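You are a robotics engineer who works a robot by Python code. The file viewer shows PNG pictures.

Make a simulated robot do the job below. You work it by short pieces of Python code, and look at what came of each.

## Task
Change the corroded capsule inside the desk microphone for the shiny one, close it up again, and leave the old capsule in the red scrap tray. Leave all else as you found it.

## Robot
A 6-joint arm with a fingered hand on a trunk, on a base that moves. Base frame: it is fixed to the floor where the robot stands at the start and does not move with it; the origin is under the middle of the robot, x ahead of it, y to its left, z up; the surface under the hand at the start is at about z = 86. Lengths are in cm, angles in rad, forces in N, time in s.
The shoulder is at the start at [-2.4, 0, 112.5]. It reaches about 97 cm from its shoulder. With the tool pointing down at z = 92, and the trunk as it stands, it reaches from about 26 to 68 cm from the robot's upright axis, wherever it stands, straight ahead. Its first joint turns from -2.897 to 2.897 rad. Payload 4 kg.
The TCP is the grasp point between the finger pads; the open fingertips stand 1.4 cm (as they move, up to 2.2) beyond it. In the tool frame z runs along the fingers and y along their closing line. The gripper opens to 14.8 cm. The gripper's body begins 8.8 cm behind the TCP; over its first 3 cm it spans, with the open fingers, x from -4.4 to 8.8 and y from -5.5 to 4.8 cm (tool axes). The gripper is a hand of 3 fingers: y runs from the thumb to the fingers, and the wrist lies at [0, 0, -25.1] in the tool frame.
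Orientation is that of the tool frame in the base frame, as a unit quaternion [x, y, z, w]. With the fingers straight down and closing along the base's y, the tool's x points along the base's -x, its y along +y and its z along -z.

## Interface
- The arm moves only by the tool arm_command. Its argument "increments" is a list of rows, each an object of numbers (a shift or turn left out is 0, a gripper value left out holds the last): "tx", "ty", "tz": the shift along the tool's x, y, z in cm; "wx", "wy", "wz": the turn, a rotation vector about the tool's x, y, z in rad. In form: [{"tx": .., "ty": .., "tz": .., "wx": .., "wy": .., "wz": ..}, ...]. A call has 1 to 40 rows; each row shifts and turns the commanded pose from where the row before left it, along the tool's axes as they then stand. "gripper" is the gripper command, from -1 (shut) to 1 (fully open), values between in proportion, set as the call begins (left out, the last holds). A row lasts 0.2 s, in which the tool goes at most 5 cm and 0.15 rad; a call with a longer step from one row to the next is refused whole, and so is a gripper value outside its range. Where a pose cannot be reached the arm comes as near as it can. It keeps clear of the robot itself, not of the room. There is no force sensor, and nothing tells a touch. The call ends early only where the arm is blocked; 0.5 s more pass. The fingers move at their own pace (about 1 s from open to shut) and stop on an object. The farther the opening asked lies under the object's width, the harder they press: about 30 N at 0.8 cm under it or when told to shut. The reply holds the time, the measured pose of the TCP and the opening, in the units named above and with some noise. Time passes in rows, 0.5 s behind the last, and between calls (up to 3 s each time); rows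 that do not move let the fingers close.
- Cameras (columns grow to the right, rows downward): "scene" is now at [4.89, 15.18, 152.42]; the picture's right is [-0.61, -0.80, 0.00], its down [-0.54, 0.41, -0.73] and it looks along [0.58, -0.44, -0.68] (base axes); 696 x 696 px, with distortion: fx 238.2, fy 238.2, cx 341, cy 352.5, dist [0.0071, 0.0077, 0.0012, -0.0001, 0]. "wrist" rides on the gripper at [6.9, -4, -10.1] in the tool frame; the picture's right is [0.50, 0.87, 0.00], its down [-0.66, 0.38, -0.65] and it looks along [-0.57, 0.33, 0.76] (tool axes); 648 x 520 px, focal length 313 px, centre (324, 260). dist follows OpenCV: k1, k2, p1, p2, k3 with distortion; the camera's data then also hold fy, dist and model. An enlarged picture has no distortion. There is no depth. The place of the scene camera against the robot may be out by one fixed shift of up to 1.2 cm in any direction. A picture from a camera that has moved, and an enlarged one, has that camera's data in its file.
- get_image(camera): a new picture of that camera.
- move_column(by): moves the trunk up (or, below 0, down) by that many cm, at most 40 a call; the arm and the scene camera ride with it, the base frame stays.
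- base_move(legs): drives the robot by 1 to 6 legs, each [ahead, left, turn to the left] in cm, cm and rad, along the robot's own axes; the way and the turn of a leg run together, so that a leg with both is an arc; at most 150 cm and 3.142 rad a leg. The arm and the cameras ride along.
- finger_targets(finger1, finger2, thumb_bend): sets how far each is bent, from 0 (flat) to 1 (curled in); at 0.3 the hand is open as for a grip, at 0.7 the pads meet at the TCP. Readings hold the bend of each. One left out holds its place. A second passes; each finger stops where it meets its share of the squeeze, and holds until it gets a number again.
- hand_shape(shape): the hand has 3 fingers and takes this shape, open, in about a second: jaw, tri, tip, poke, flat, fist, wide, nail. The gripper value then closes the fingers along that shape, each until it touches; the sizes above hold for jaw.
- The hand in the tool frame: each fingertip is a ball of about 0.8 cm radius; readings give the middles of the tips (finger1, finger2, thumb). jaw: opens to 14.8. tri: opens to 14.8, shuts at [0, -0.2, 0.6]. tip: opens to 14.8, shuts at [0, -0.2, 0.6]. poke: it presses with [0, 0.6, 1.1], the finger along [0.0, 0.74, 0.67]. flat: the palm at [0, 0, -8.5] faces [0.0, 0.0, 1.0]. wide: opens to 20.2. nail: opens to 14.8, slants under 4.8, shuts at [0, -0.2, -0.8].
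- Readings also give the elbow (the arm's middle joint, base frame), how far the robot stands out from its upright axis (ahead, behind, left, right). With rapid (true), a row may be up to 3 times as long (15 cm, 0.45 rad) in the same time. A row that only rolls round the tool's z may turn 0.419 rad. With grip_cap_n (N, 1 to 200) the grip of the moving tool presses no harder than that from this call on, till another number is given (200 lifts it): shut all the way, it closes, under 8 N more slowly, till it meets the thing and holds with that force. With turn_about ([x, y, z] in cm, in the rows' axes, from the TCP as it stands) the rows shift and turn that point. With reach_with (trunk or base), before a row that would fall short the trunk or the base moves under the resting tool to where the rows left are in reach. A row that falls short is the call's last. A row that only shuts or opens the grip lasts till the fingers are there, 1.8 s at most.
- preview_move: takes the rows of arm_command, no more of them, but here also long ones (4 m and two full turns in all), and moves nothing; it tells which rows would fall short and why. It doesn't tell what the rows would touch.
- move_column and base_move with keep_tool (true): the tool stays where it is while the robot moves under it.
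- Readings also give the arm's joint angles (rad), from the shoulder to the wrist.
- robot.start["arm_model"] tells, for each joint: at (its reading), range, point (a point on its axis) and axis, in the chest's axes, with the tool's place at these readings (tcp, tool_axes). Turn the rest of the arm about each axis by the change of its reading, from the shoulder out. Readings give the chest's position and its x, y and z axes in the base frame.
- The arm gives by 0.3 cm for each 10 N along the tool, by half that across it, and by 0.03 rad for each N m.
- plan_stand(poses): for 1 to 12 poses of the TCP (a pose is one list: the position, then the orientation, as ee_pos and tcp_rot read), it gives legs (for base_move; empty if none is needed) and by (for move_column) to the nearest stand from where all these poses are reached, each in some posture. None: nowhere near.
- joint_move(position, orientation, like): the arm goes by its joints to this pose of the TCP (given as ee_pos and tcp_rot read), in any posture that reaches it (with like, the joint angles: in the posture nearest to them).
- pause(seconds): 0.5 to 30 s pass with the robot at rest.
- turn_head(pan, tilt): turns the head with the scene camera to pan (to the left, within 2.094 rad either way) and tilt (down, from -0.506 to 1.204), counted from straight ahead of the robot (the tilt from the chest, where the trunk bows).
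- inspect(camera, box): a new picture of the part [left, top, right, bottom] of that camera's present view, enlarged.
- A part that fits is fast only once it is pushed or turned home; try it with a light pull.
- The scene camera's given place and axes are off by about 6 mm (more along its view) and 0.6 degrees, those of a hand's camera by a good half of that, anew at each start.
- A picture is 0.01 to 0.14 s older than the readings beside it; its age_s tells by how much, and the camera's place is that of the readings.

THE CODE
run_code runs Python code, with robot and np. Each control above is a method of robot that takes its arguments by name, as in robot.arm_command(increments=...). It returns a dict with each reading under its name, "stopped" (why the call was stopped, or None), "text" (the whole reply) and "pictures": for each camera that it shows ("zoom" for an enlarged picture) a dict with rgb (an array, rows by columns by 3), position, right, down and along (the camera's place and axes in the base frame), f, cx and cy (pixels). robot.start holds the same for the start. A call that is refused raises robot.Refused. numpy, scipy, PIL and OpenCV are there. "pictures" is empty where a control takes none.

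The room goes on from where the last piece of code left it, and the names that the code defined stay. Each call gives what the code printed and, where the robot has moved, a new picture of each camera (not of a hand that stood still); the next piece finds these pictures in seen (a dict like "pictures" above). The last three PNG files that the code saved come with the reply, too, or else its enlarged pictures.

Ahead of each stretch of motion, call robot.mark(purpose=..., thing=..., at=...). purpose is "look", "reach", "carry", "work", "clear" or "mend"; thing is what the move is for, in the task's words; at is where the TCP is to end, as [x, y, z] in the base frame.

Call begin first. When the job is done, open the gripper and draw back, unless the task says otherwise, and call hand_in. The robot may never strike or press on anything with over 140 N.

Request:
begin()

```text
The code runs in /workdir/runs/start0.
time: 0.0
ee_pos: [33.99, 5.53, 120.18]
tcp_rot: [-0.001, 1.0, 0.0, 0.0]
grip_width: 14.79
shape: jaw
bend: [0.3, 0.3, 0.3]
fingertips: [[7.1, 4.07, 0.61], [-7.13, 4.11, 0.56], [0.02, -8.19, 0.57]]
joint angles: [-0.175, -0.164, 0.0, 1.855, -0.024, 1.319, -1.391]
elbow: [0.08, -0.42, 150.17]
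trunk travel left (down, up): [-27.5, 4.2]
robot x, y, heading: [-0.21, 0.04, -0.001]
stands out: [42.4, 27.8, 36.2, 26.0]
chest position: [-5.48, 0.05, 112.88]
chest axes: [[0.9912, 0.0, -0.1322], [0.0, 1.0, 0.0], [0.1322, 0.0, 0.9912]]
head pan, tilt: [-0.651, 0.745]
at 0 s; pictures: scene, wrist
```

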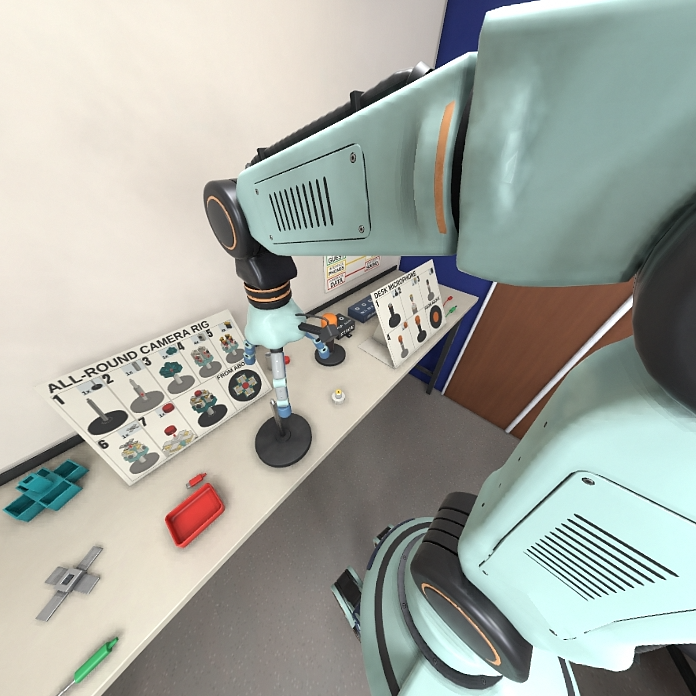

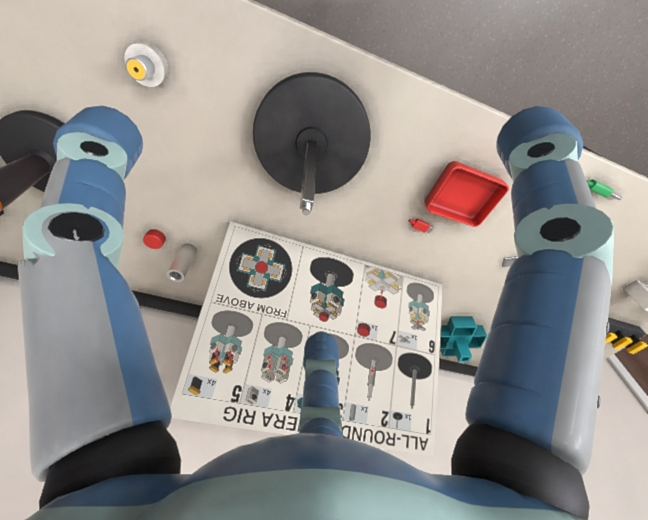

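```python
print(robot.start.keys())
print(robot.start['arm_model'])
from PIL import Image
def sv(p,name): Image.fromarray(p['rgb']).save(name)
r=robot.inspect(camera='scene',box=[350,250,466,376]); sv(r['pictures']['zoom'],'a.png')
print({k:v for k,v in r['pictures']['zoom'].items() if k!='rgb'}, r['pictures']['zoom']['rgb'].shape)
r=robot.inspect(camera='scene',box=[270,295,390,415]); sv(r['pictures']['zoom'],'b.png')
r=robot.inspect(camera='wrist',box=[0,0,240,300]); sv(r['pictures']['zoom'],'c.png')
```

```text
dict_keys(['stopped', 'text', 'time', 'ee_pos', 'tcp_rot', 'grip_width', 'shape', 'bend', 'fingertips', 'joint angles', 'elbow', 'trunk travel left (down, up)', 'robot x, y, heading', 'stands out', 'chest position', 'chest axes', 'head pan, tilt', 'pictures', 'arm_model'])
{'at': [-0.17506, -0.16441, 0.0, 1.85546, -0.02391, 1.31964, -1.39138], 'range': [[-2.86234, 2.86234], [-1.46608, 2.05949], [0.0, 0.0], [0.03491, 2.56563], [-2.86234, 2.86234], [-2.00713, 2.00713], [-3.00197, 3.00197]], 'point': [[3.0, 0.0, -16.75], [3.0, 0.0, 0.0], [1.19, -0.32, 11.08], [0.66, -0.41, 37.56], [11.92, 1.58, 40.0], [34.9, 5.64, 37.18], [35.83, 5.64, 30.24]], 'axis': [[0.0, 0.0, -1.0], [-0.1741, 0.9847, 0.0], [0.0, 0.0, 0.0], [-0.1741, 0.9847, 0.0], [0.9776, 0.1729, -0.1201], [-0.1769, 0.9839, -0.0237], [0.1325, 0.0, -0.9912]], 'slides': [False, False, False, False, False, False, False], 'tcp': [38.22, 5.64, 12.33], 'tool_axes': [[-0.9912, 0.0, -0.1325], [0.0, 1.0, 0.0], [0.1325, 0.0, -0.9912]]}
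{'position': array([  4.89,  15.18, 152.42]), 'right': array([-0.6053, -0.796 ,  0.    ]), 'down': array([-0.5399,  0.4106, -0.7348]), 'along': array([ 0.5849, -0.4448, -0.6783]), 'f': 1315.9, 'cx': -21.5, 'cy': 566.0, 'age_s': 0.046} (696, 696, 3)
at 0 s; pictures: a.png, b.png, c.png
```

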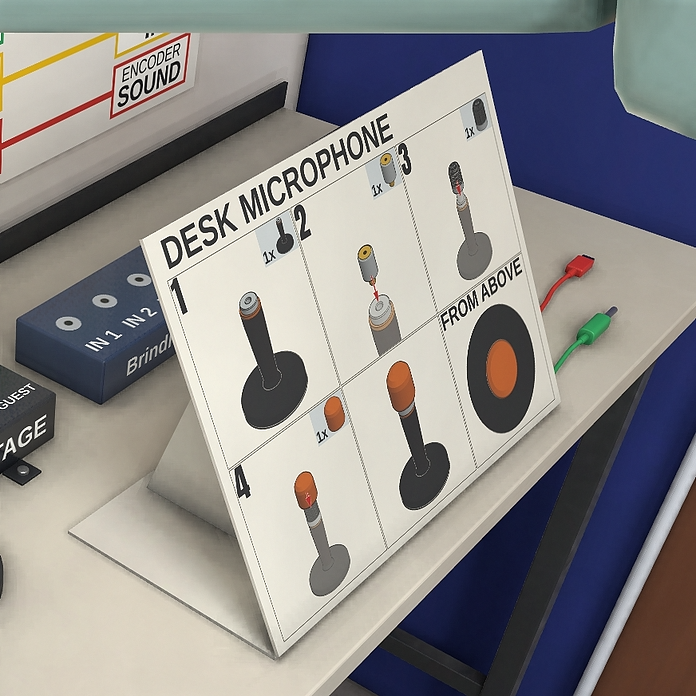

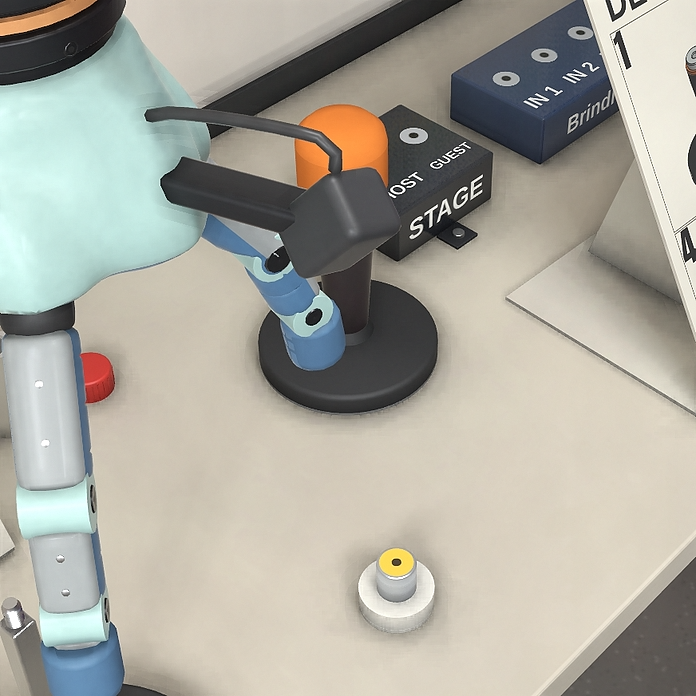

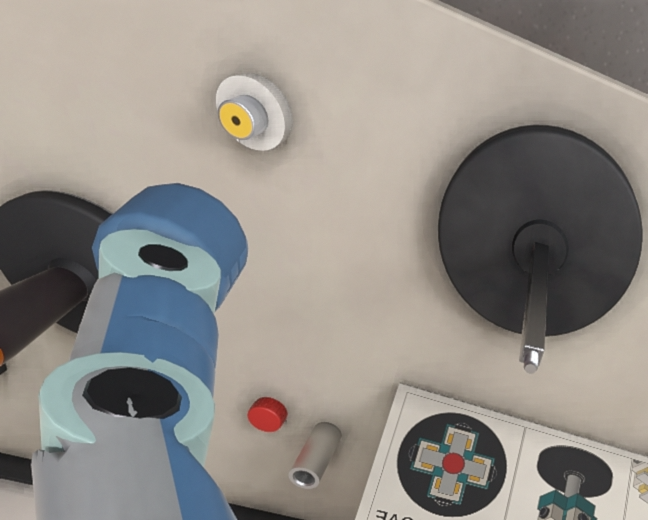

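```python
def zoom(cam,box,name):
    r=robot.inspect(camera=cam,box=box); p=r['pictures']['zoom']; sv(p,name); return p
p1=zoom('scene',[378,272,418,312],'a.png')
p2=zoom('scene',[402,258,442,298],'b.png')
p3=zoom('scene',[385,305,440,360],'c.png')
print(p1['f'])
```

```text
3882.6
at 0 s; pictures: a.png, b.png, c.png
```

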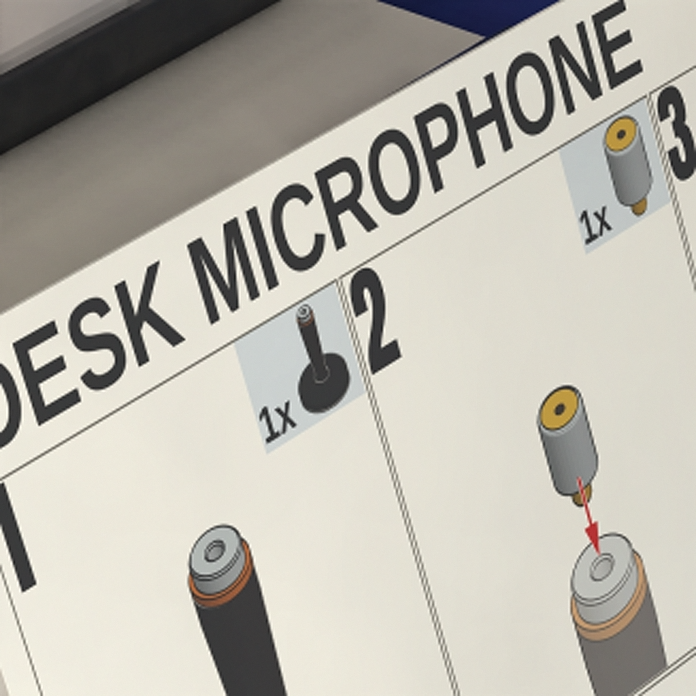

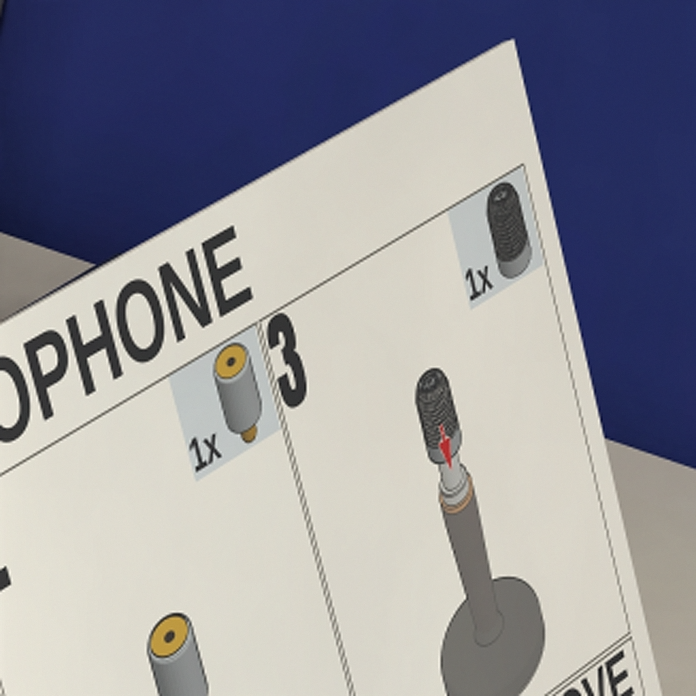

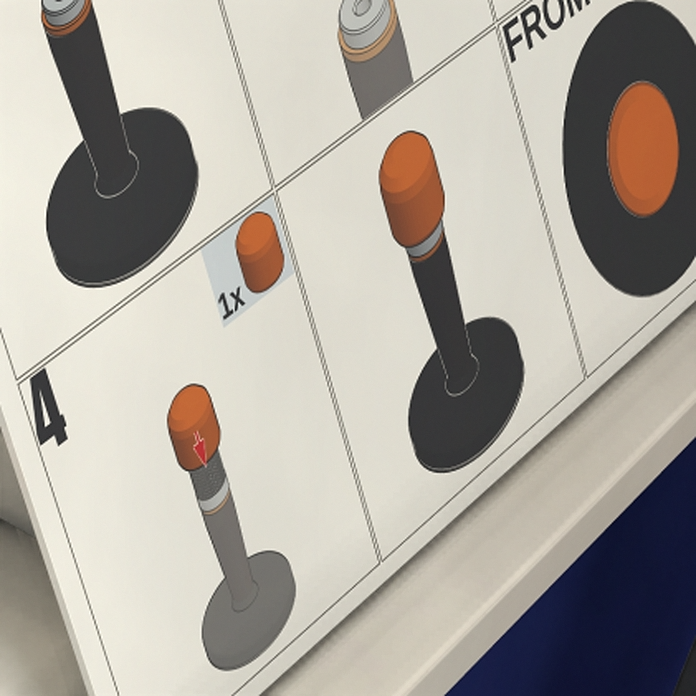

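```python
import cv2
from scipy.spatial.transform import Rotation as Rot
np.set_printoptions(precision=3,suppress=True)
def ray(p,u,v):
    if 'dist' in p and p.get('dist') is not None:
        K=np.array([[p['f'],0,p['cx']],[0,p.get('fy',p['f']),p['cy']],[0,0,1.]])
        x,y=cv2.undistortPoints(np.array([[[u,v]]],float),K,np.array(p['dist'],float))[0,0]
    else:
        x=(u-p['cx'])/p['f']; y=(v-p['cy'])/p['f']
    d=np.array(p['right'])*x+np.array(p['down'])*y+np.array(p['along'])
    return np.array(p['position'],float),d/np.linalg.norm(d)
def onz(p,u,v,z):
    o,d=ray(p,u,v); return o+d*(z-o[2])/d[2]
def proj(p,X):
    X=np.atleast_2d(np.array(X,float))-np.array(p['position'])
    c=np.stack([X@np.array(p['right']),X@np.array(p['down']),X@np.array(p['along'])],1)
    if 'dist' in p and p.get('dist') is not None:
        K=np.array([[p['f'],0,p['cx']],[0,p.get('fy',p['f']),p['cy']],[0,0,1.]])
        return cv2.projectPoints(c,np.zeros(3),np.zeros(3),K,np.array(p['dist'],float))[0][:,0]
    return np.stack([c[:,0]/c[:,2]*p['f']+p['cx'],c[:,1]/c[:,2]*p['f']+p['cy']],1)
def tri(*rs):
    A=np.zeros((3,3));b=np.zeros(3)
    for o,d in rs:
        M=np.eye(3)-np.outer(d,d);A+=M;b+=M@o
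    X=np.linalg.solve(A,b)
    return X,[np.linalg.norm(np.cross(X-o,d)) for o,d in rs]
S0=robot.start['pictures']['scene'];W0=robot.start['pictures']['wrist']
print({k:v for k,v in S0.items() if k!='rgb'});print({k:v for k,v in W0.items() if k!='rgb'})
sc=zoom('scene',[322,380,354,412],'a.png')
wc=zoom('wrist',[105,25,185,105],'b.png')
sm=zoom('scene',[300,305,364,369],'c.png')
```

```text
{'position': array([  4.89,  15.18, 152.42]), 'right': array([-0.605, -0.796,  0.   ]), 'down': array([-0.54 ,  0.411, -0.735]), 'along': array([ 0.585, -0.445, -0.678]), 'f': 238.2, 'cx': 341.0, 'cy': 352.5, 'fy': 238.2, 'dist': array([ 0.007,  0.008,  0.001, -0.   ,  0.   ]), 'model': 'radial', 'age_s': 0.046}
{'position': array([ 27.27,   1.61, 130.24]), 'right': array([-0.499,  0.867,  0.001]), 'down': array([0.655, 0.377, 0.654]), 'along': array([ 0.567,  0.327, -0.756]), 'f': 313.2, 'cx': 324.0, 'cy': 260.0, 'age_s': 0.046}
at 0 s; pictures: a.png, b.png, c.png
```

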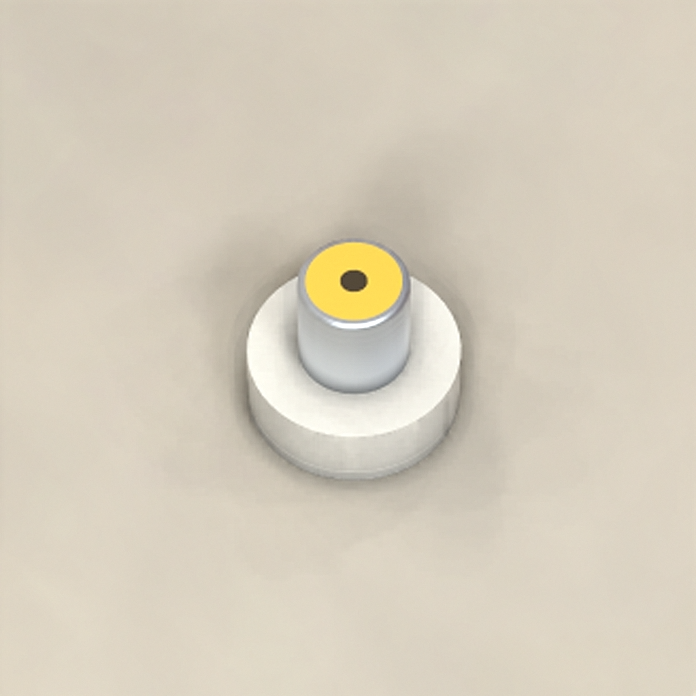

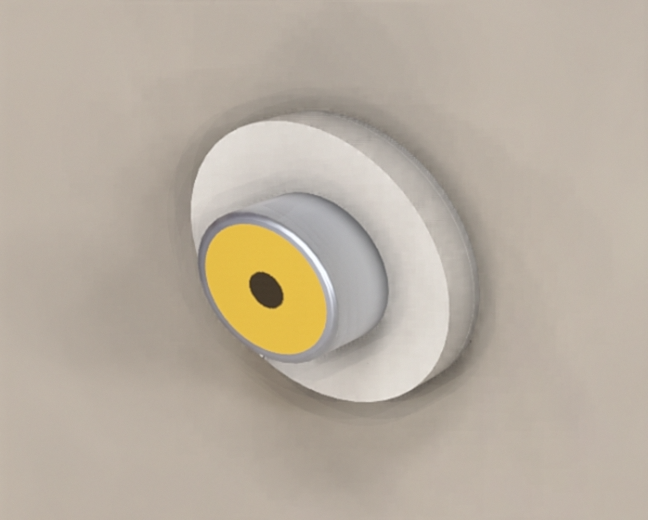

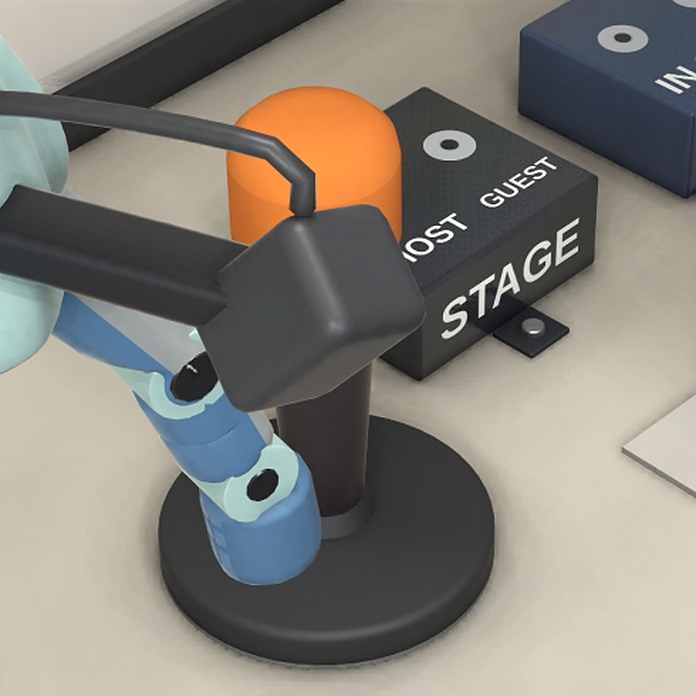

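```python
X,e=tri(ray(sc,353.5,281),ray(wc,266,289.5));print('cap top',X,e)
# other landmarks
wm=zoom('wrist',[0,90,130,230],'a.png')
st=zoom('scene',[150,460,240,550],'b.png')
wt=zoom('wrist',[400,140,520,250],'c.png')
```

```text
cap top [ 42.468 -12.237  92.656] [np.float64(0.10196324945255093), np.float64(0.1019632494525419)]
at 0 s; pictures: a.png, b.png, c.png
```

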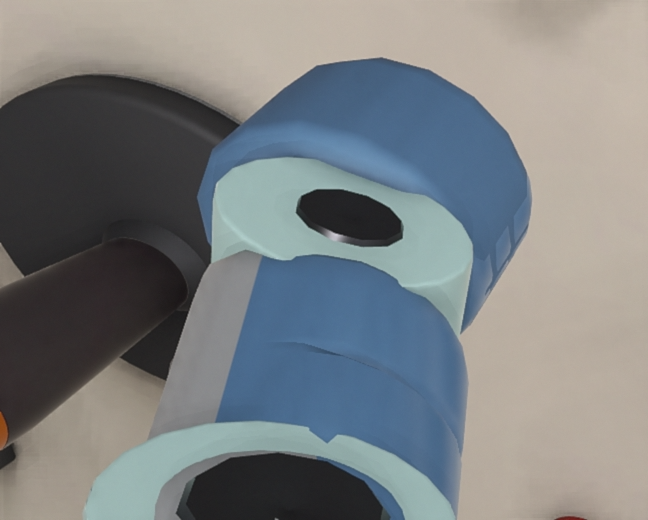

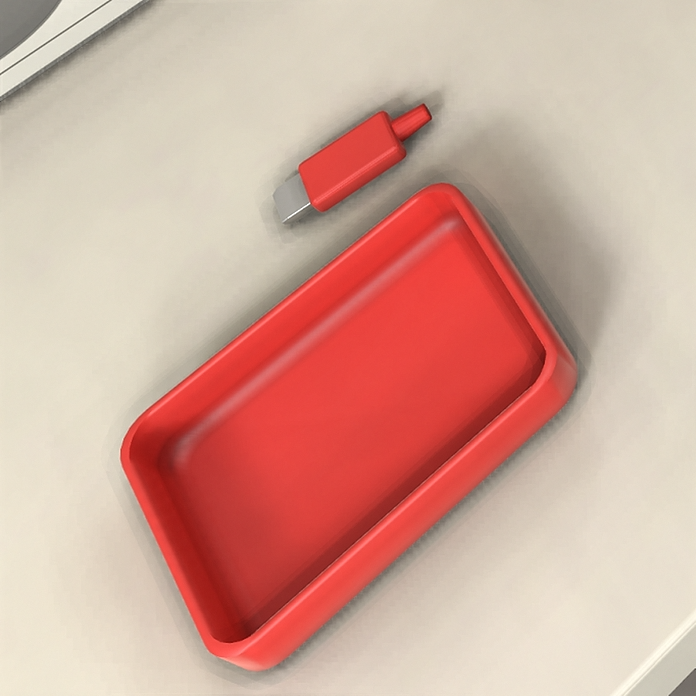

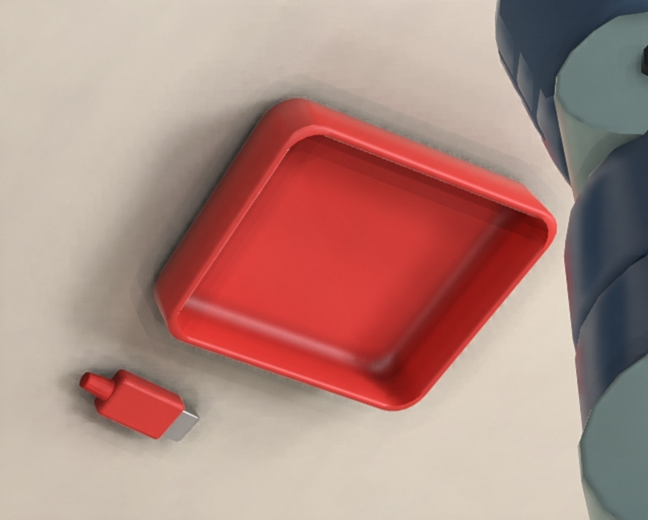

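```python
print('usb tip',tri(ray(st,283,223),ray(wt,198,419)))
print('usb tail',tri(ray(st,428,112),ray(wt,86,381)))
for a,b in [((441,185),(173,335)),((555,365),(302,127)),((218,653),(554,224)),((123,450),(401,409))]:
    print('tray',tri(ray(st,*a),ray(wt,*b)))
# holder
print('holder top',tri(ray(sc,354,352),ray(wc,320,261)))
d=np.linalg.norm(X-sc['position']);print('cap dia',114/sc['f']*d,'holder',214/sc['f']*d,sc['f'],d)
for z in (86,87,88,89):
    print(z,'holder front bottom',onz(sc,354,479,z),'mic base centre',onz(sm,327,520,z+1.5), onz(wm,150,268,z+1.5), 'front bottom',onz(sm,330,665,z))
print(tri(ray(sm,327,513),ray(wm,150,268)))
```

```text
usb tip (array([44.601, 32.785, 87.144]), [np.float64(0.17747165869494944), np.float64(0.17747165869495563)])
usb tail (array([45.201, 28.108, 87.405]), [np.float64(0.15320979545485594), np.float64(0.15320979545485208)])
tray (array([41.474, 28.013, 89.504]), [np.float64(0.054805915806893056), np.float64(0.05480591580689182)])
tray (array([34.428, 26.737, 89.117]), [np.float64(0.14224963312576472), np.float64(0.14224963312576755)])
tray (array([33.016, 36.07 , 88.878]), [np.float64(0.30060206273049767), np.float64(0.3006020627305096)])
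tray (array([40.252, 37.602, 88.341]), [np.float64(0.09031995015255462), np.float64(0.09031995015255918)])
holder top (array([ 42.553, -12.345,  90.264]), [np.float64(0.05676791992057546), np.float64(0.0567679199205648)])
cap dia 2.2236695317321273 holder 4.174256840269082 3882.6 75.73350284125577
86 holder front bottom [ 42.563 -12.381  86.   ] mic base centre [ 63.35  -23.789  87.5  ] [ 63.474 -23.987  87.5  ] front bottom [ 58.435 -20.379  86.   ]
87 holder front bottom [ 41.996 -11.966  87.   ] mic base centre [ 62.45  -23.189  88.5  ] [ 62.627 -23.388  88.5  ] front bottom [ 57.629 -19.844  87.   ]
88 holder front bottom [ 41.429 -11.551  88.   ] mic base centre [ 61.549 -22.589  89.5  ] [ 61.779 -22.789  89.5  ] front bottom [ 56.823 -19.309  88.   ]
89 holder front bottom [ 40.862 -11.136  89.   ] mic base centre [ 60.649 -21.989  90.5  ] [ 60.932 -22.19   90.5  ] front bottom [ 56.017 -18.773  89.   ]
(array([ 60.773, -22.081,  90.69 ]), [np.float64(0.003317716437555782), np.float64(0.0033177164375734385)])
at 0 s; pictures: none, as the robot has not moved
```

```python
def topview(p,z,xr,yr,s=8):
    xs=np.arange(xr[1],xr[0],-1/s);ys=np.arange(yr[1],yr[0],-1/s)
    YY,XX=np.meshgrid(ys,xs)
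    P=np.stack([XX.ravel(),YY.ravel(),np.full(XX.size,z)],1)
    uv=proj(p,P).astype(np.float32)
    im=cv2.remap(p['rgb'],uv[:,0].reshape(XX.shape),uv[:,1].reshape(XX.shape),cv2.INTER_CUBIC)
    im=np.ascontiguousarray(im)
    for x in range(int(np.ceil(xr[0]/10))*10,xr[1],10):
        r=int((xr[1]-x)*s);cv2.line(im,(0,r),(im.shape[1],r),(0,160,255),1);cv2.putText(im,str(x),(2,r-2),0,0.45,(0,0,255),1)
    for y in range(int(np.ceil(yr[0]/10))*10,yr[1],10):
        c=int((yr[1]-y)*s);cv2.line(im,(c,0),(c,im.shape[0]),(0,160,255),1);cv2.putText(im,str(y),(c+2,12),0,0.45,(0,0,255),1)
    return im
Image.fromarray(topview(S0,86.3,(15,95),(-70,60),8)).save('a.png')
Image.fromarray(topview(W0,86.3,(15,95),(-70,60),8)).save('b.png')
zz=zoom('wrist',[290,250,450,380],'c.png')
```

```text
at 0 s; pictures: a.png, b.png, c.png
```

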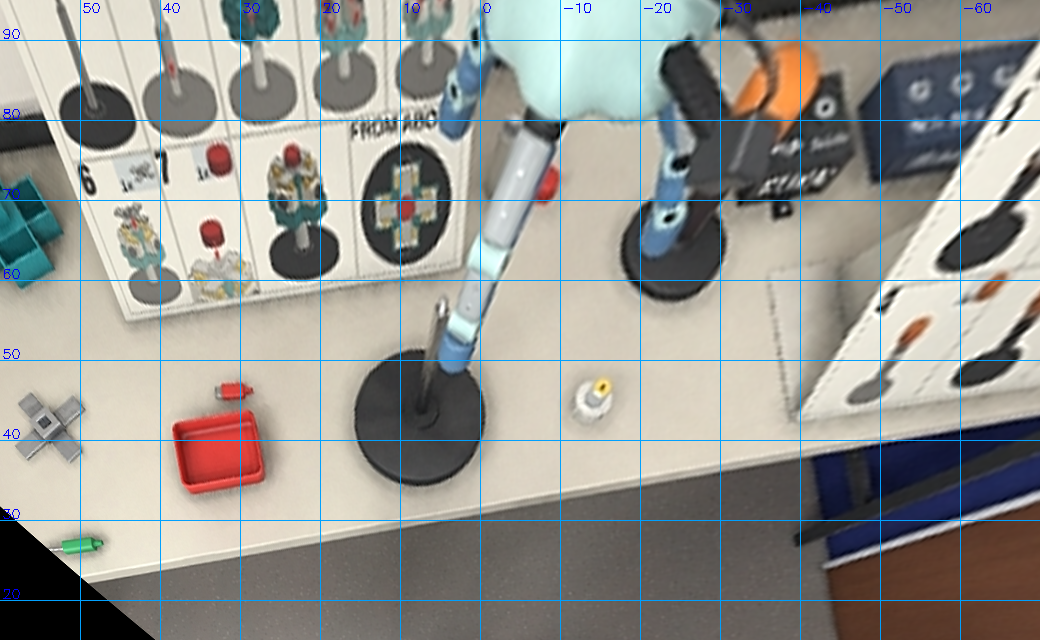

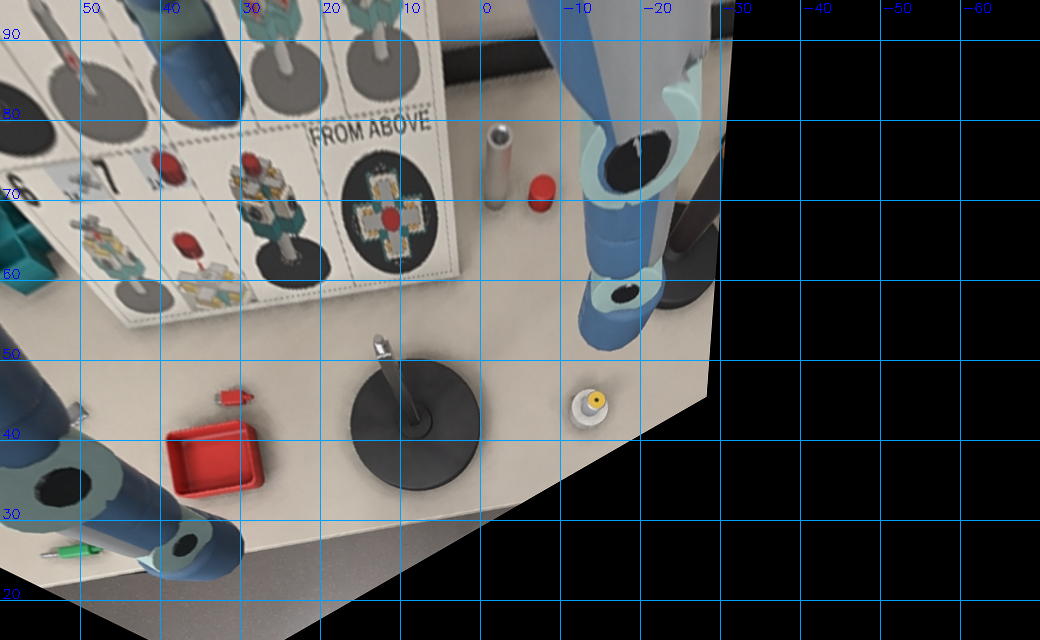

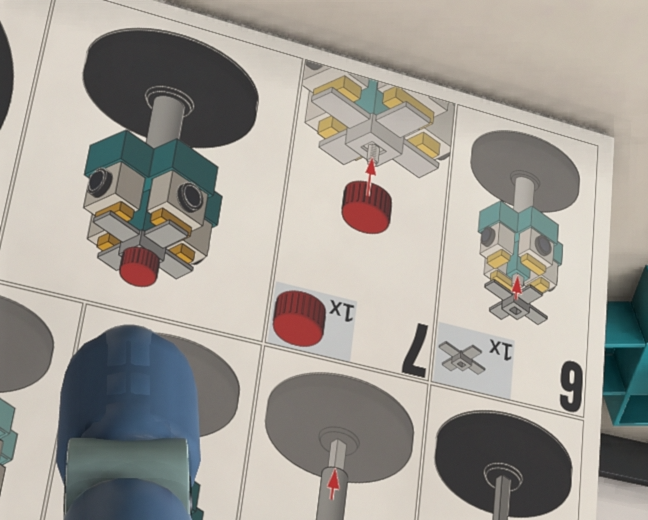

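```python
R0=Rot.from_quat([0,1,0,0])
def Rdown(yaw): return Rot.from_euler('z',yaw)*R0
def pose(p,yaw): return list(map(float,p))+list(Rdown(yaw).as_quat())
y=np.radians(60)
print(robot.plan_stand(poses=[pose((63.3,-23.8,120),y),pose((63.3,-23.8,102),y),pose((43.8,-13.5,89),y),pose((38,32.5,92),y),pose((50,-5,90),y)])['text'])
for z in (104,106,108,110,112): print(z,onz(sm,314,120,z))
print('foam dia',172/sm['f']*np.linalg.norm(np.array([63.3,-23.8,106])-sm['position']))
```

```text
legs: [[15.0, -15.0, 0.0]]
by: 0.0
104 [ 64.63  -24.798 104.   ]
106 [ 62.163 -23.146 106.   ]
108 [ 59.695 -21.495 108.   ]
110 [ 57.228 -19.844 110.   ]
112 [ 54.76  -18.192 112.   ]
foam dia 5.590218641379856
at 0 s; pictures: scene, wrist
```

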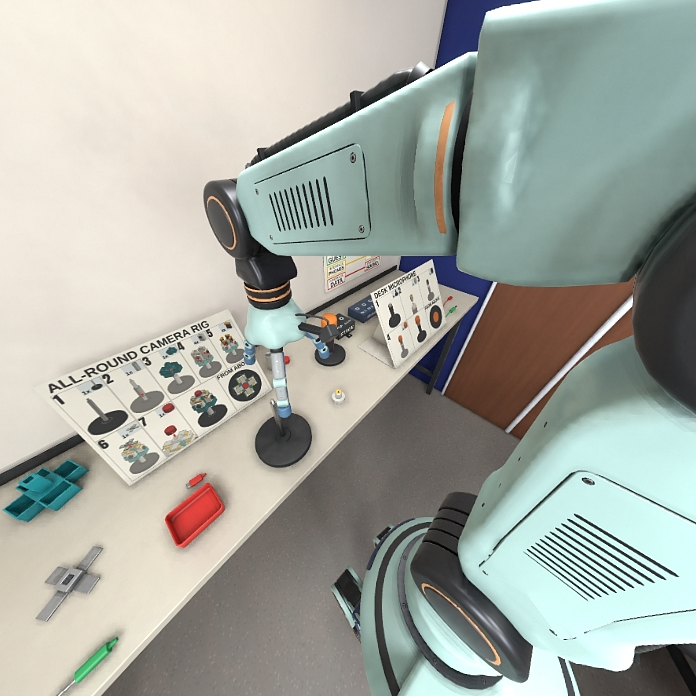

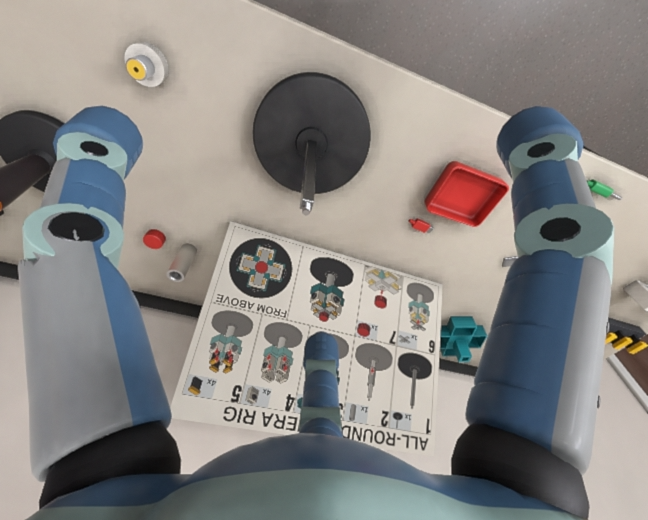

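```python
robot.mark(purpose='reach',thing='desk microphone',at=[47,-12.5,120.2])
r=robot.base_move(legs=[[13,-18,0]]);print(r['text']);last=r
```

```text
time: 2.3
ee_pos: [47.05, -12.31, 120.07]
tcp_rot: [-0.001, 1.0, 0.0, 0.0]
grip_width: 14.79
shape: jaw
bend: [0.3, 0.3, 0.3]
fingertips: [[7.1, 4.07, 0.61], [-7.13, 4.11, 0.56], [0.02, -8.19, 0.57]]
joint angles: [-0.175, -0.164, 0.0, 1.855, -0.024, 1.319, -1.391]
elbow: [13.15, -18.61, 150.32]
trunk travel left (down, up): [-27.5, 4.2]
robot x, y, heading: [13.09, -18.37, 0.003]
stands out: [42.3, 27.8, 36.3, 26.0]
chest position: [7.68, -18.07, 112.87]
chest axes: [[0.9913, 0.0033, -0.1319], [-0.0034, 1.0, -0.0005], [0.1318, 0.0009, 0.9913]]
head pan, tilt: [-0.651, 0.745]
at 2 s; pictures: scene, wrist
```

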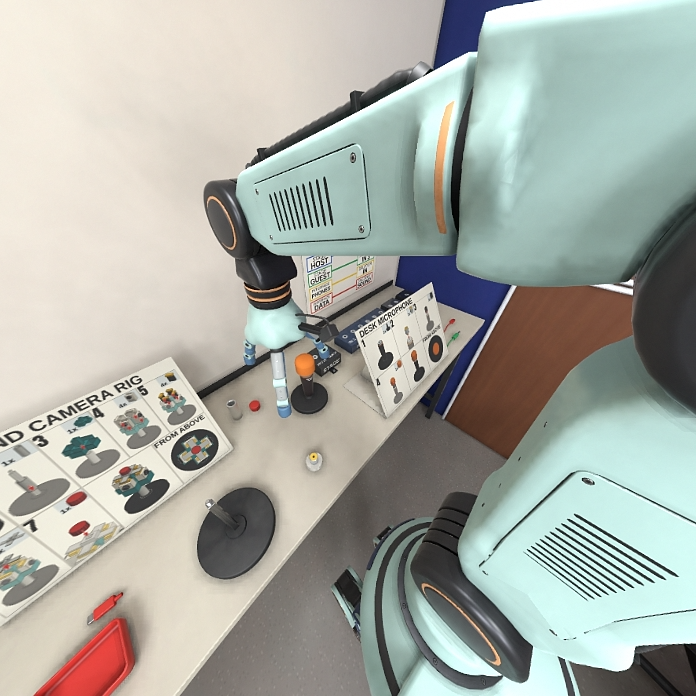

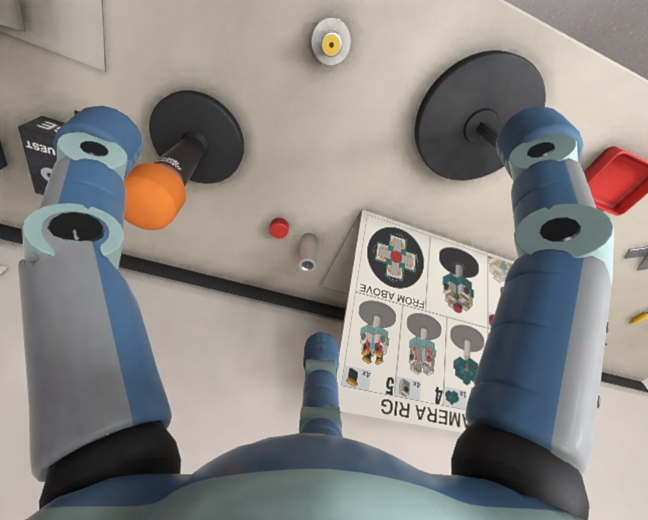

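```python
S1=seen['scene'];W1=seen['wrist']
sm1=zoom('scene',[272,346,344,418],'a.png')
wm1=zoom('wrist',[95,80,282,230],'b.png')
wc1=zoom('wrist',[281,2,381,82],'c.png')
sc1=zoom('scene',[298,445,330,477],'d.png')
ims=[Image.fromarray(wc1['rgb']),Image.fromarray(sc1['rgb'])]
c=Image.new('RGB',(648+696,696));c.paste(ims[0],(0,0));c.paste(ims[1],(648,0));c.save('c.png')
import os;os.remove('d.png')
```

```text
at 2 s; pictures: a.png, b.png, c.png
```

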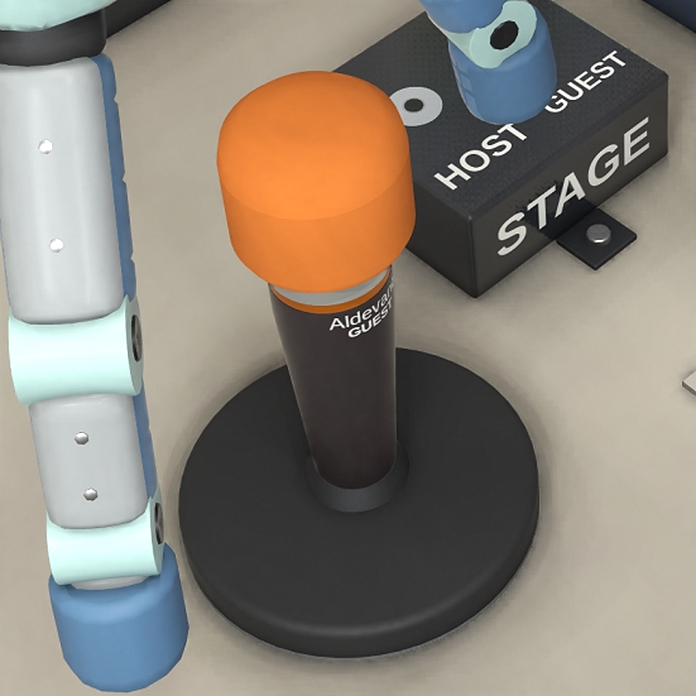

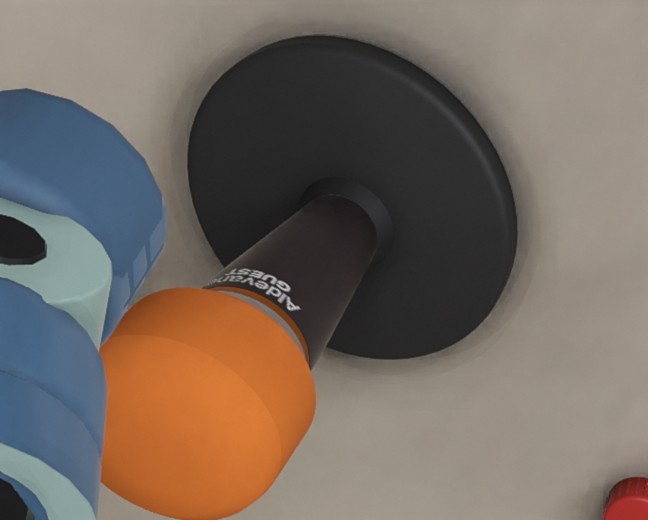

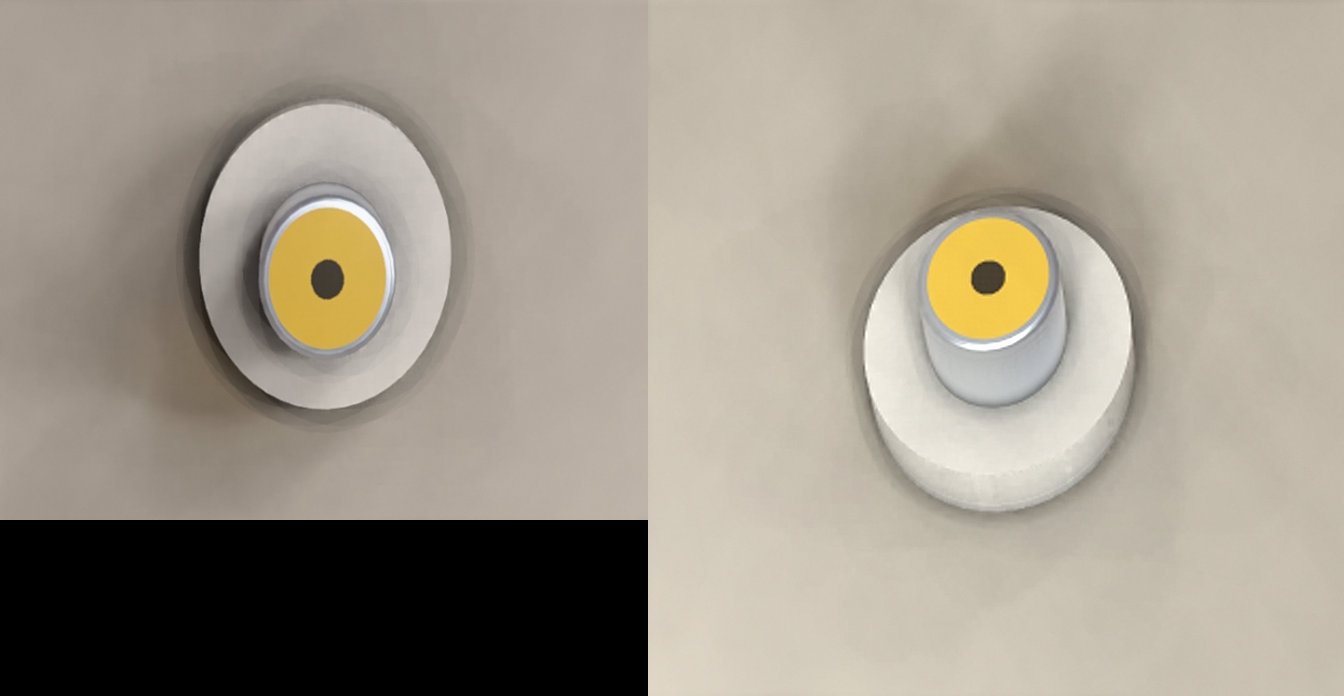

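```python
print('wrist-wrist',tri(ray(wc,266,289.5),ray(wc1,327.5,279)))
print('scene-scene',tri(ray(sc,353.5,281),ray(sc1,988.5-648,277.5)))
print('scene1-wrist1',tri(ray(wc1,327.5,279),ray(sc1,988.5-648,277.5)))
print('holder ww',tri(ray(wc,320,261),ray(wc1,325.5,256)))
print('holder ss',tri(ray(sc,354,352),ray(sc1,998-648,340)))
def circ(c,r,n=180):
    t=np.linspace(0,2*np.pi,n);return np.stack([c[0]+r*np.cos(t),c[1]+r*np.sin(t),np.full(n,c[2])],1)
def draw(p,curves,name=None,col=(0,255,0)):
    im=np.ascontiguousarray(p['rgb'].copy())
    for cu in curves:
        uv=proj(p,cu)
        cv2.polylines(im,[np.round(uv*16).astype(np.int32)],False,col,1,cv2.LINE_AA,4)
    if name: Image.fromarray(im).save(name)
    return im
def side(ims,name):
    H=max(i.shape[0] for i in ims);Wd=sum(i.shape[1] for i in ims)
    c=np.zeros((H,Wd,3),np.uint8);x=0
    for i in ims: c[:i.shape[0],x:x+i.shape[1]]=i;x+=i.shape[1]
    Image.fromarray(c).save(name)
from scipy.optimize import least_squares
def fitcirc_z(p,pts,z):
    P=np.array([onz(p,u,v,z) for u,v in pts])[:,:2]
    f=lambda q:np.linalg.norm(P-q[:2],axis=1)-q[2]
    s=least_squares(f,[*P.mean(0),1]);return s.x,np.abs(s.fun).max()
for z in (87,87.5,88):
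    print(z,'foot w',fitcirc_z(wm1,[(188,160),(200,220),(345,353),(400,358),(460,340),(505,285),(215,85)],z))
    print(z,'foot s',fitcirc_z(sm1,[(179,500),(205,425),(260,378),(430,352),(500,392),(538,480)],z))
for z in (102,103,104):
    print(z,'foam edge w',fitcirc_z(wm1,[(130,336),(180,344),(230,372),(265,410),(281,455),(278,480)],z))
    print(z,'foam edge s',fitcirc_z(sm1,[(218,165),(240,202),(300,222),(360,210),(400,178),(411,145)],z))
```

```text
wrist-wrist (array([ 43.879, -13.368,  89.278]), [np.float64(0.01142282286804826), np.float64(0.011422822868042465)])
scene-scene (array([ 44.263, -13.68 ,  89.746]), [np.float64(0.005492458169485616), np.float64(0.005492458169501911)])
scene1-wrist1 (array([ 43.745, -13.477,  90.957]), [np.float64(0.005961403241902359), np.float64(0.005961403241906806)])
holder ww (array([ 43.81 , -13.407,  87.044]), [np.float64(0.005925340027863194), np.float64(0.005925340027875852)])
holder ss (array([ 44.257, -13.658,  87.428]), [np.float64(0.0022517564455100847), np.float64(0.0022517564455336787)])
87 foot w (array([ 62.936, -23.447,   6.18 ]), np.float64(0.03517764259539469))
87 foot s (array([ 63.705, -23.907,   6.241]), np.float64(0.045929556829639395))
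87.5 foot w (array([ 62.675, -23.364,   6.109]), np.float64(0.034770399713614175))
87.5 foot s (array([ 63.354, -23.746,   6.194]), np.float64(0.04557846710241886))
88 foot w (array([ 62.413, -23.282,   6.037]), np.float64(0.03436315680204949))
88 foot s (array([ 63.004, -23.584,   6.146]), np.float64(0.045227377423672444))
102 foam edge w (array([ 64.217, -23.884,   3.105]), np.float64(0.019438478176539764))
102 foam edge s (array([ 64.822, -24.583,   2.965]), np.float64(0.016353016912159735))
103 foam edge w (array([ 63.368, -23.616,   2.995]), np.float64(0.018748925919175097))
103 foam edge s (array([ 63.891, -24.151,   2.906]), np.float64(0.01602861666040223))
104 foam edge w (array([ 62.52 , -23.347,   2.885]), np.float64(0.018059373669346623))
104 foam edge s (array([ 62.96 , -23.718,   2.847]), np.float64(0.015704216407440796))
at 2 s; pictures: none, as the robot has not moved
```

```python
def fit_zr(p,pts,c,r=None,z0=100):
    def f(q):
        z=q[0];rr=q[1] if r is None else r
        return [np.linalg.norm(onz(p,u,v,z)[:2]-np.array(c))-rr for u,v in pts]
    s=least_squares(f,[z0,2.] if r is None else [z0]);return s.x,np.abs(s.fun).max()
cs=(63.6,-23.95);cw=(63.0,-23.48)
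print('foam bottom s',fit_zr(sm1,[(232,250),(260,278),(320,291),(370,278),(400,253),(414,220)],cs))
print('foam top edge s',fit_zr(sm1,[(218,165),(240,202),(300,222),(360,210),(400,178),(411,145)],cs,z0=103))
print('foam bottom w',fit_zr(wm1,[(150,296),(200,288),(250,302),(290,335),(312,380)],cw))
print('orange ring top s',fit_zr(sm1,[(272,285),(290,299),(325,305),(360,298),(385,280)],cs,z0=98))
print('orange ring bottom s',fit_zr(sm1,[(273,295),(290,308),(325,314),(360,307),(385,290)],cs,z0=98))
cur=lambda c:[circ((*c,z),r) for z,r in [(85.8,6.2),(87.2,6.2),(98.3,2.0),(100,2.95),(103.4,2.95),(105,1.5)]]
side([draw(sm1,cur(cs)),draw(wm1,cur(cw))],'a.png')
```

```text
foam bottom s (array([100.292,   2.856]), np.float64(0.05683845487064021))
foam top edge s (array([103.329,   2.882]), np.float64(0.06677285258018184))
foam bottom w (array([99.934,  2.766]), np.float64(0.07069601340537712))
orange ring top s (array([98.678,  2.037]), np.float64(0.06859027115453342))
orange ring bottom s (array([98.329,  2.089]), np.float64(0.049432474585565434))
at 2 s; pictures: a.png
```

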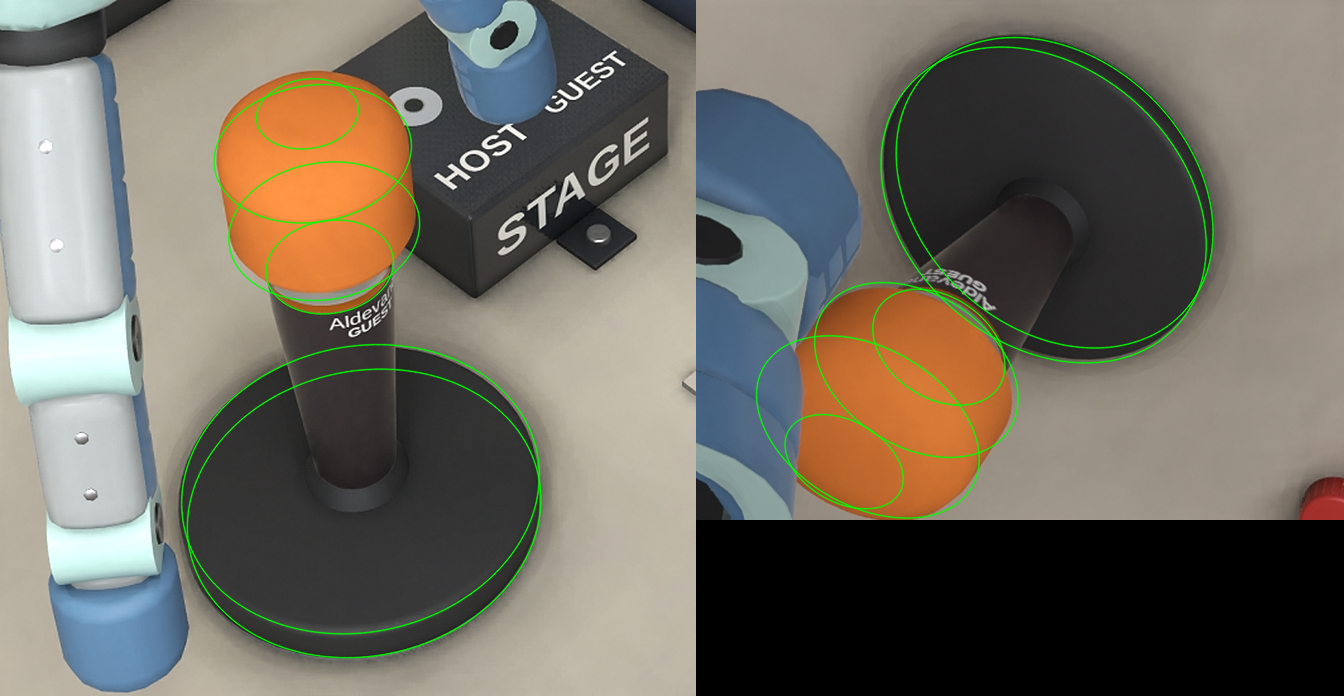

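```python
shz=zoom('scene',[340,275,470,425],'a.png')
print('sheet TL',tri(ray(S0,371,295),ray(S1,355,334)),'BL',tri(ray(S0,396,369),ray(S1,387,417)))
rs=[robot.get_image(camera='wrist') for i in range(4)]
for r in rs: print(r.get('time'),r.get('ee_pos'),r.get('tcp_rot'),r['pictures']['wrist']['position'])
print(rs[0]['text'])
```

```text
sheet TL (array([ 56.391, -36.7  , 112.081]), [np.float64(0.02836139573435493), np.float64(0.028361395734365285)]) BL (array([ 42.774, -40.359,  84.859]), [np.float64(0.11223721366806329), np.float64(0.11223721366805807)])
None None None [ 40.31 -16.31 130.19]
None None None [ 40.31 -16.31 130.19]
None None None [ 40.31 -16.31 130.19]
None None None [ 40.31 -16.31 130.19]
taken
at 2 s; pictures: a.png
```

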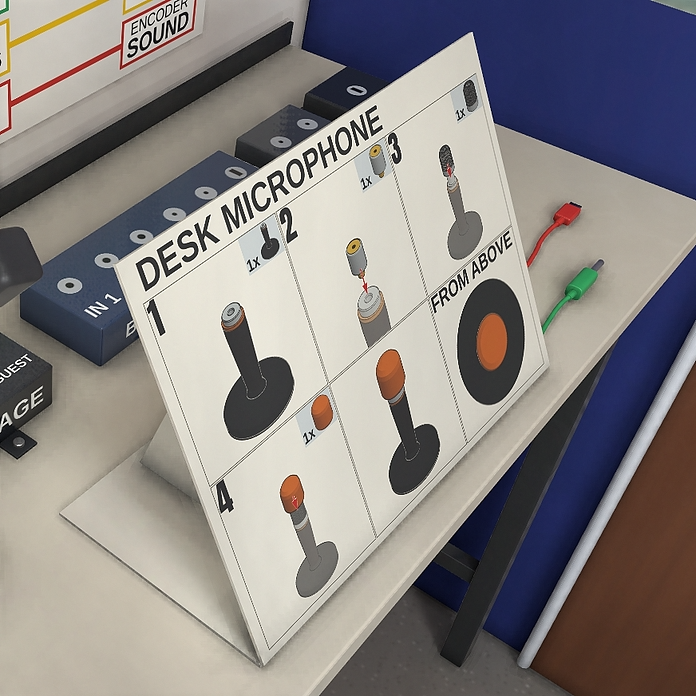

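```python
from scipy.spatial.transform import Slerp
from scipy.interpolate import splprep, splev
YAW=np.radians(63)
cmd={'p':np.array(last['ee_pos'],float),'R':Rot.from_quat(last['tcp_rot'])}
LOG=[]
def gval(w): return float(np.clip(2*w/14.8-1,-1,1))
def mkrows(ps,Rs):
    rows=[];p=cmd['p'];R=cmd['R']
    for pn,Rn in zip(ps,Rs):
        t=R.inv().apply(pn-p);w=(R.inv()*Rn).as_rotvec()
        rows.append(dict(tx=float(t[0]),ty=float(t[1]),tz=float(t[2]),wx=float(w[0]),wy=float(w[1]),wz=float(w[2])))
        p,R=pn,Rn
    return rows
def plan(way,R1=None,v=3.0,rnd=3.0,wmax=0.13,ease=True,nmin=1):
    pts=[cmd['p']]+[np.array(w,float) for w in way]
    dense=[pts[0]]
    for i in range(1,len(pts)-1):
        a,b,c=pts[i-1],pts[i],pts[i+1]
        k=min(rnd,0.5*np.linalg.norm(b-a),0.5*np.linalg.norm(c-b))
        s=b+(a-b)/max(np.linalg.norm(a-b),1e-9)*k;e=b+(c-b)/max(np.linalg.norm(c-b),1e-9)*k
        for t in np.linspace(0,1,15): dense.append((1-t)**2*s+2*t*(1-t)*b+t*t*e)
    dense.append(pts[-1]);dense=np.array(dense)
    L=np.r_[0,np.cumsum(np.linalg.norm(np.diff(dense,axis=0),axis=1))]
    R1=cmd['R'] if R1 is None else R1
    ang=(cmd['R'].inv()*R1).magnitude()
    n=max(nmin,int(np.ceil(max(L[-1]/v,ang/wmax))))
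    if ease and n>=3:
        wts=np.r_[0.35,0.75,np.ones(n-2),0.65,0.35,0.12]
    else: wts=np.ones(n)
    s=np.cumsum(wts)/wts.sum()
    ps=[np.array([np.interp(si*L[-1],L,dense[:,k]) for k in range(3)]) for si in s]
    sl=Slerp([0,1],Rot.concatenate([cmd['R'],R1]))
    return ps,[sl(min(1,si)) for si in s]
def report(r):
    Rm=Rot.from_quat(r['tcp_rot'])
    print('t',r['time'],'ee',r['ee_pos'],'err',np.array(r['ee_pos'])-cmd['p'],'rot err',(Rm*cmd['R'].inv()).as_rotvec(),'w',r['grip_width'],'stopped',r['stopped'])
    print('  tips',r['fingertips'],'bend',r['bend'],'q',r['joint angles'],'chest',r['chest position'])
def run(ps,Rs,**kw):
    global last
    rows=mkrows(ps,Rs)
    r=robot.arm_command(increments=rows,**kw)
    cmd['p']=np.array(ps[-1]);cmd['R']=Rs[-1];last=r;LOG.append((cmd['p'].copy(),cmd['R'],r))
    report(r);return r
def go(way,R1=None,v=3.0,rnd=3.0,ease=True,nmin=1,**kw):
    ps,Rs=plan(way,R1,v,rnd,ease=ease,nmin=nmin);return run(ps,Rs,**kw)
def grip(g,n=1,**kw):
    return run([cmd['p']]*n,[cmd['R']]*n,gripper=g,**kw)
RW=Rdown(YAW)
ps,Rs=plan([(60,-21.5,116),(63.0,-23.5,109.5)],RW,v=2.6,rnd=5)
print(len(ps));pv=robot.preview_move(increments=mkrows(ps,Rs));print(pv['text'])
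```

```text
13
every row is in reach
fingertips at the last pose, as now bent (base frame): [[56.3, -27.9, 108.9], [62.7, -15.3, 108.9], [70.4, -27.2, 108.9]]
at 2 s; pictures: scene, wrist
```

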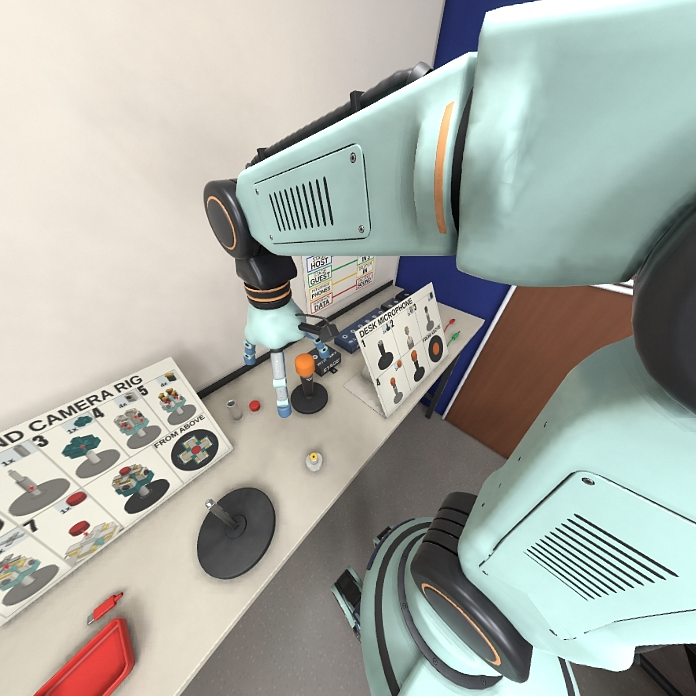

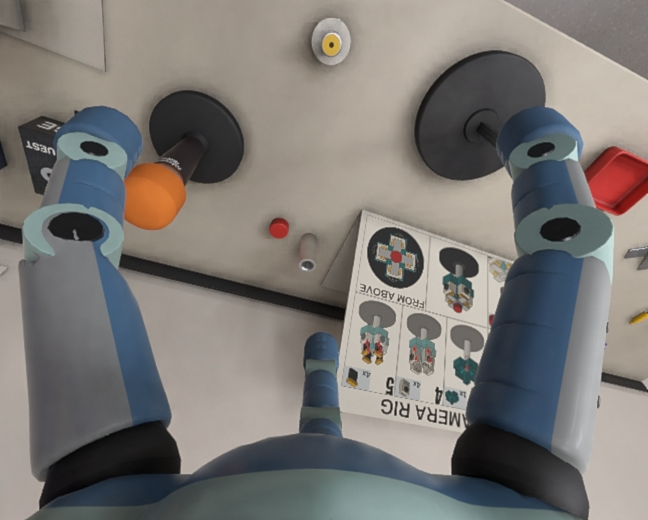

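```python
robot.mark(purpose='reach',thing='foam cover of the desk microphone',at=[63.0,-23.5,102.5])
r=run(ps,Rs,gripper=gval(9.0))
print(r['pictures'].keys())
```

```text
t 5.4 ee [63.06, -23.55, 109.56] err [ 0.06 -0.05  0.06] rot err [-0.001 -0.006 -0.001] w 9.05 stopped None
  tips [[4.56, 2.53, 0.58], [-4.61, 2.61, 0.5], [0.04, -5.28, 0.64]] bend [0.46, 0.46, 0.45] q [0.113, 0.307, 0.0, 1.541, 0.016, 1.159, -2.786] chest [7.78, -18.18, 113.01]
dict_keys([])
at 5 s; pictures: scene, wrist
```

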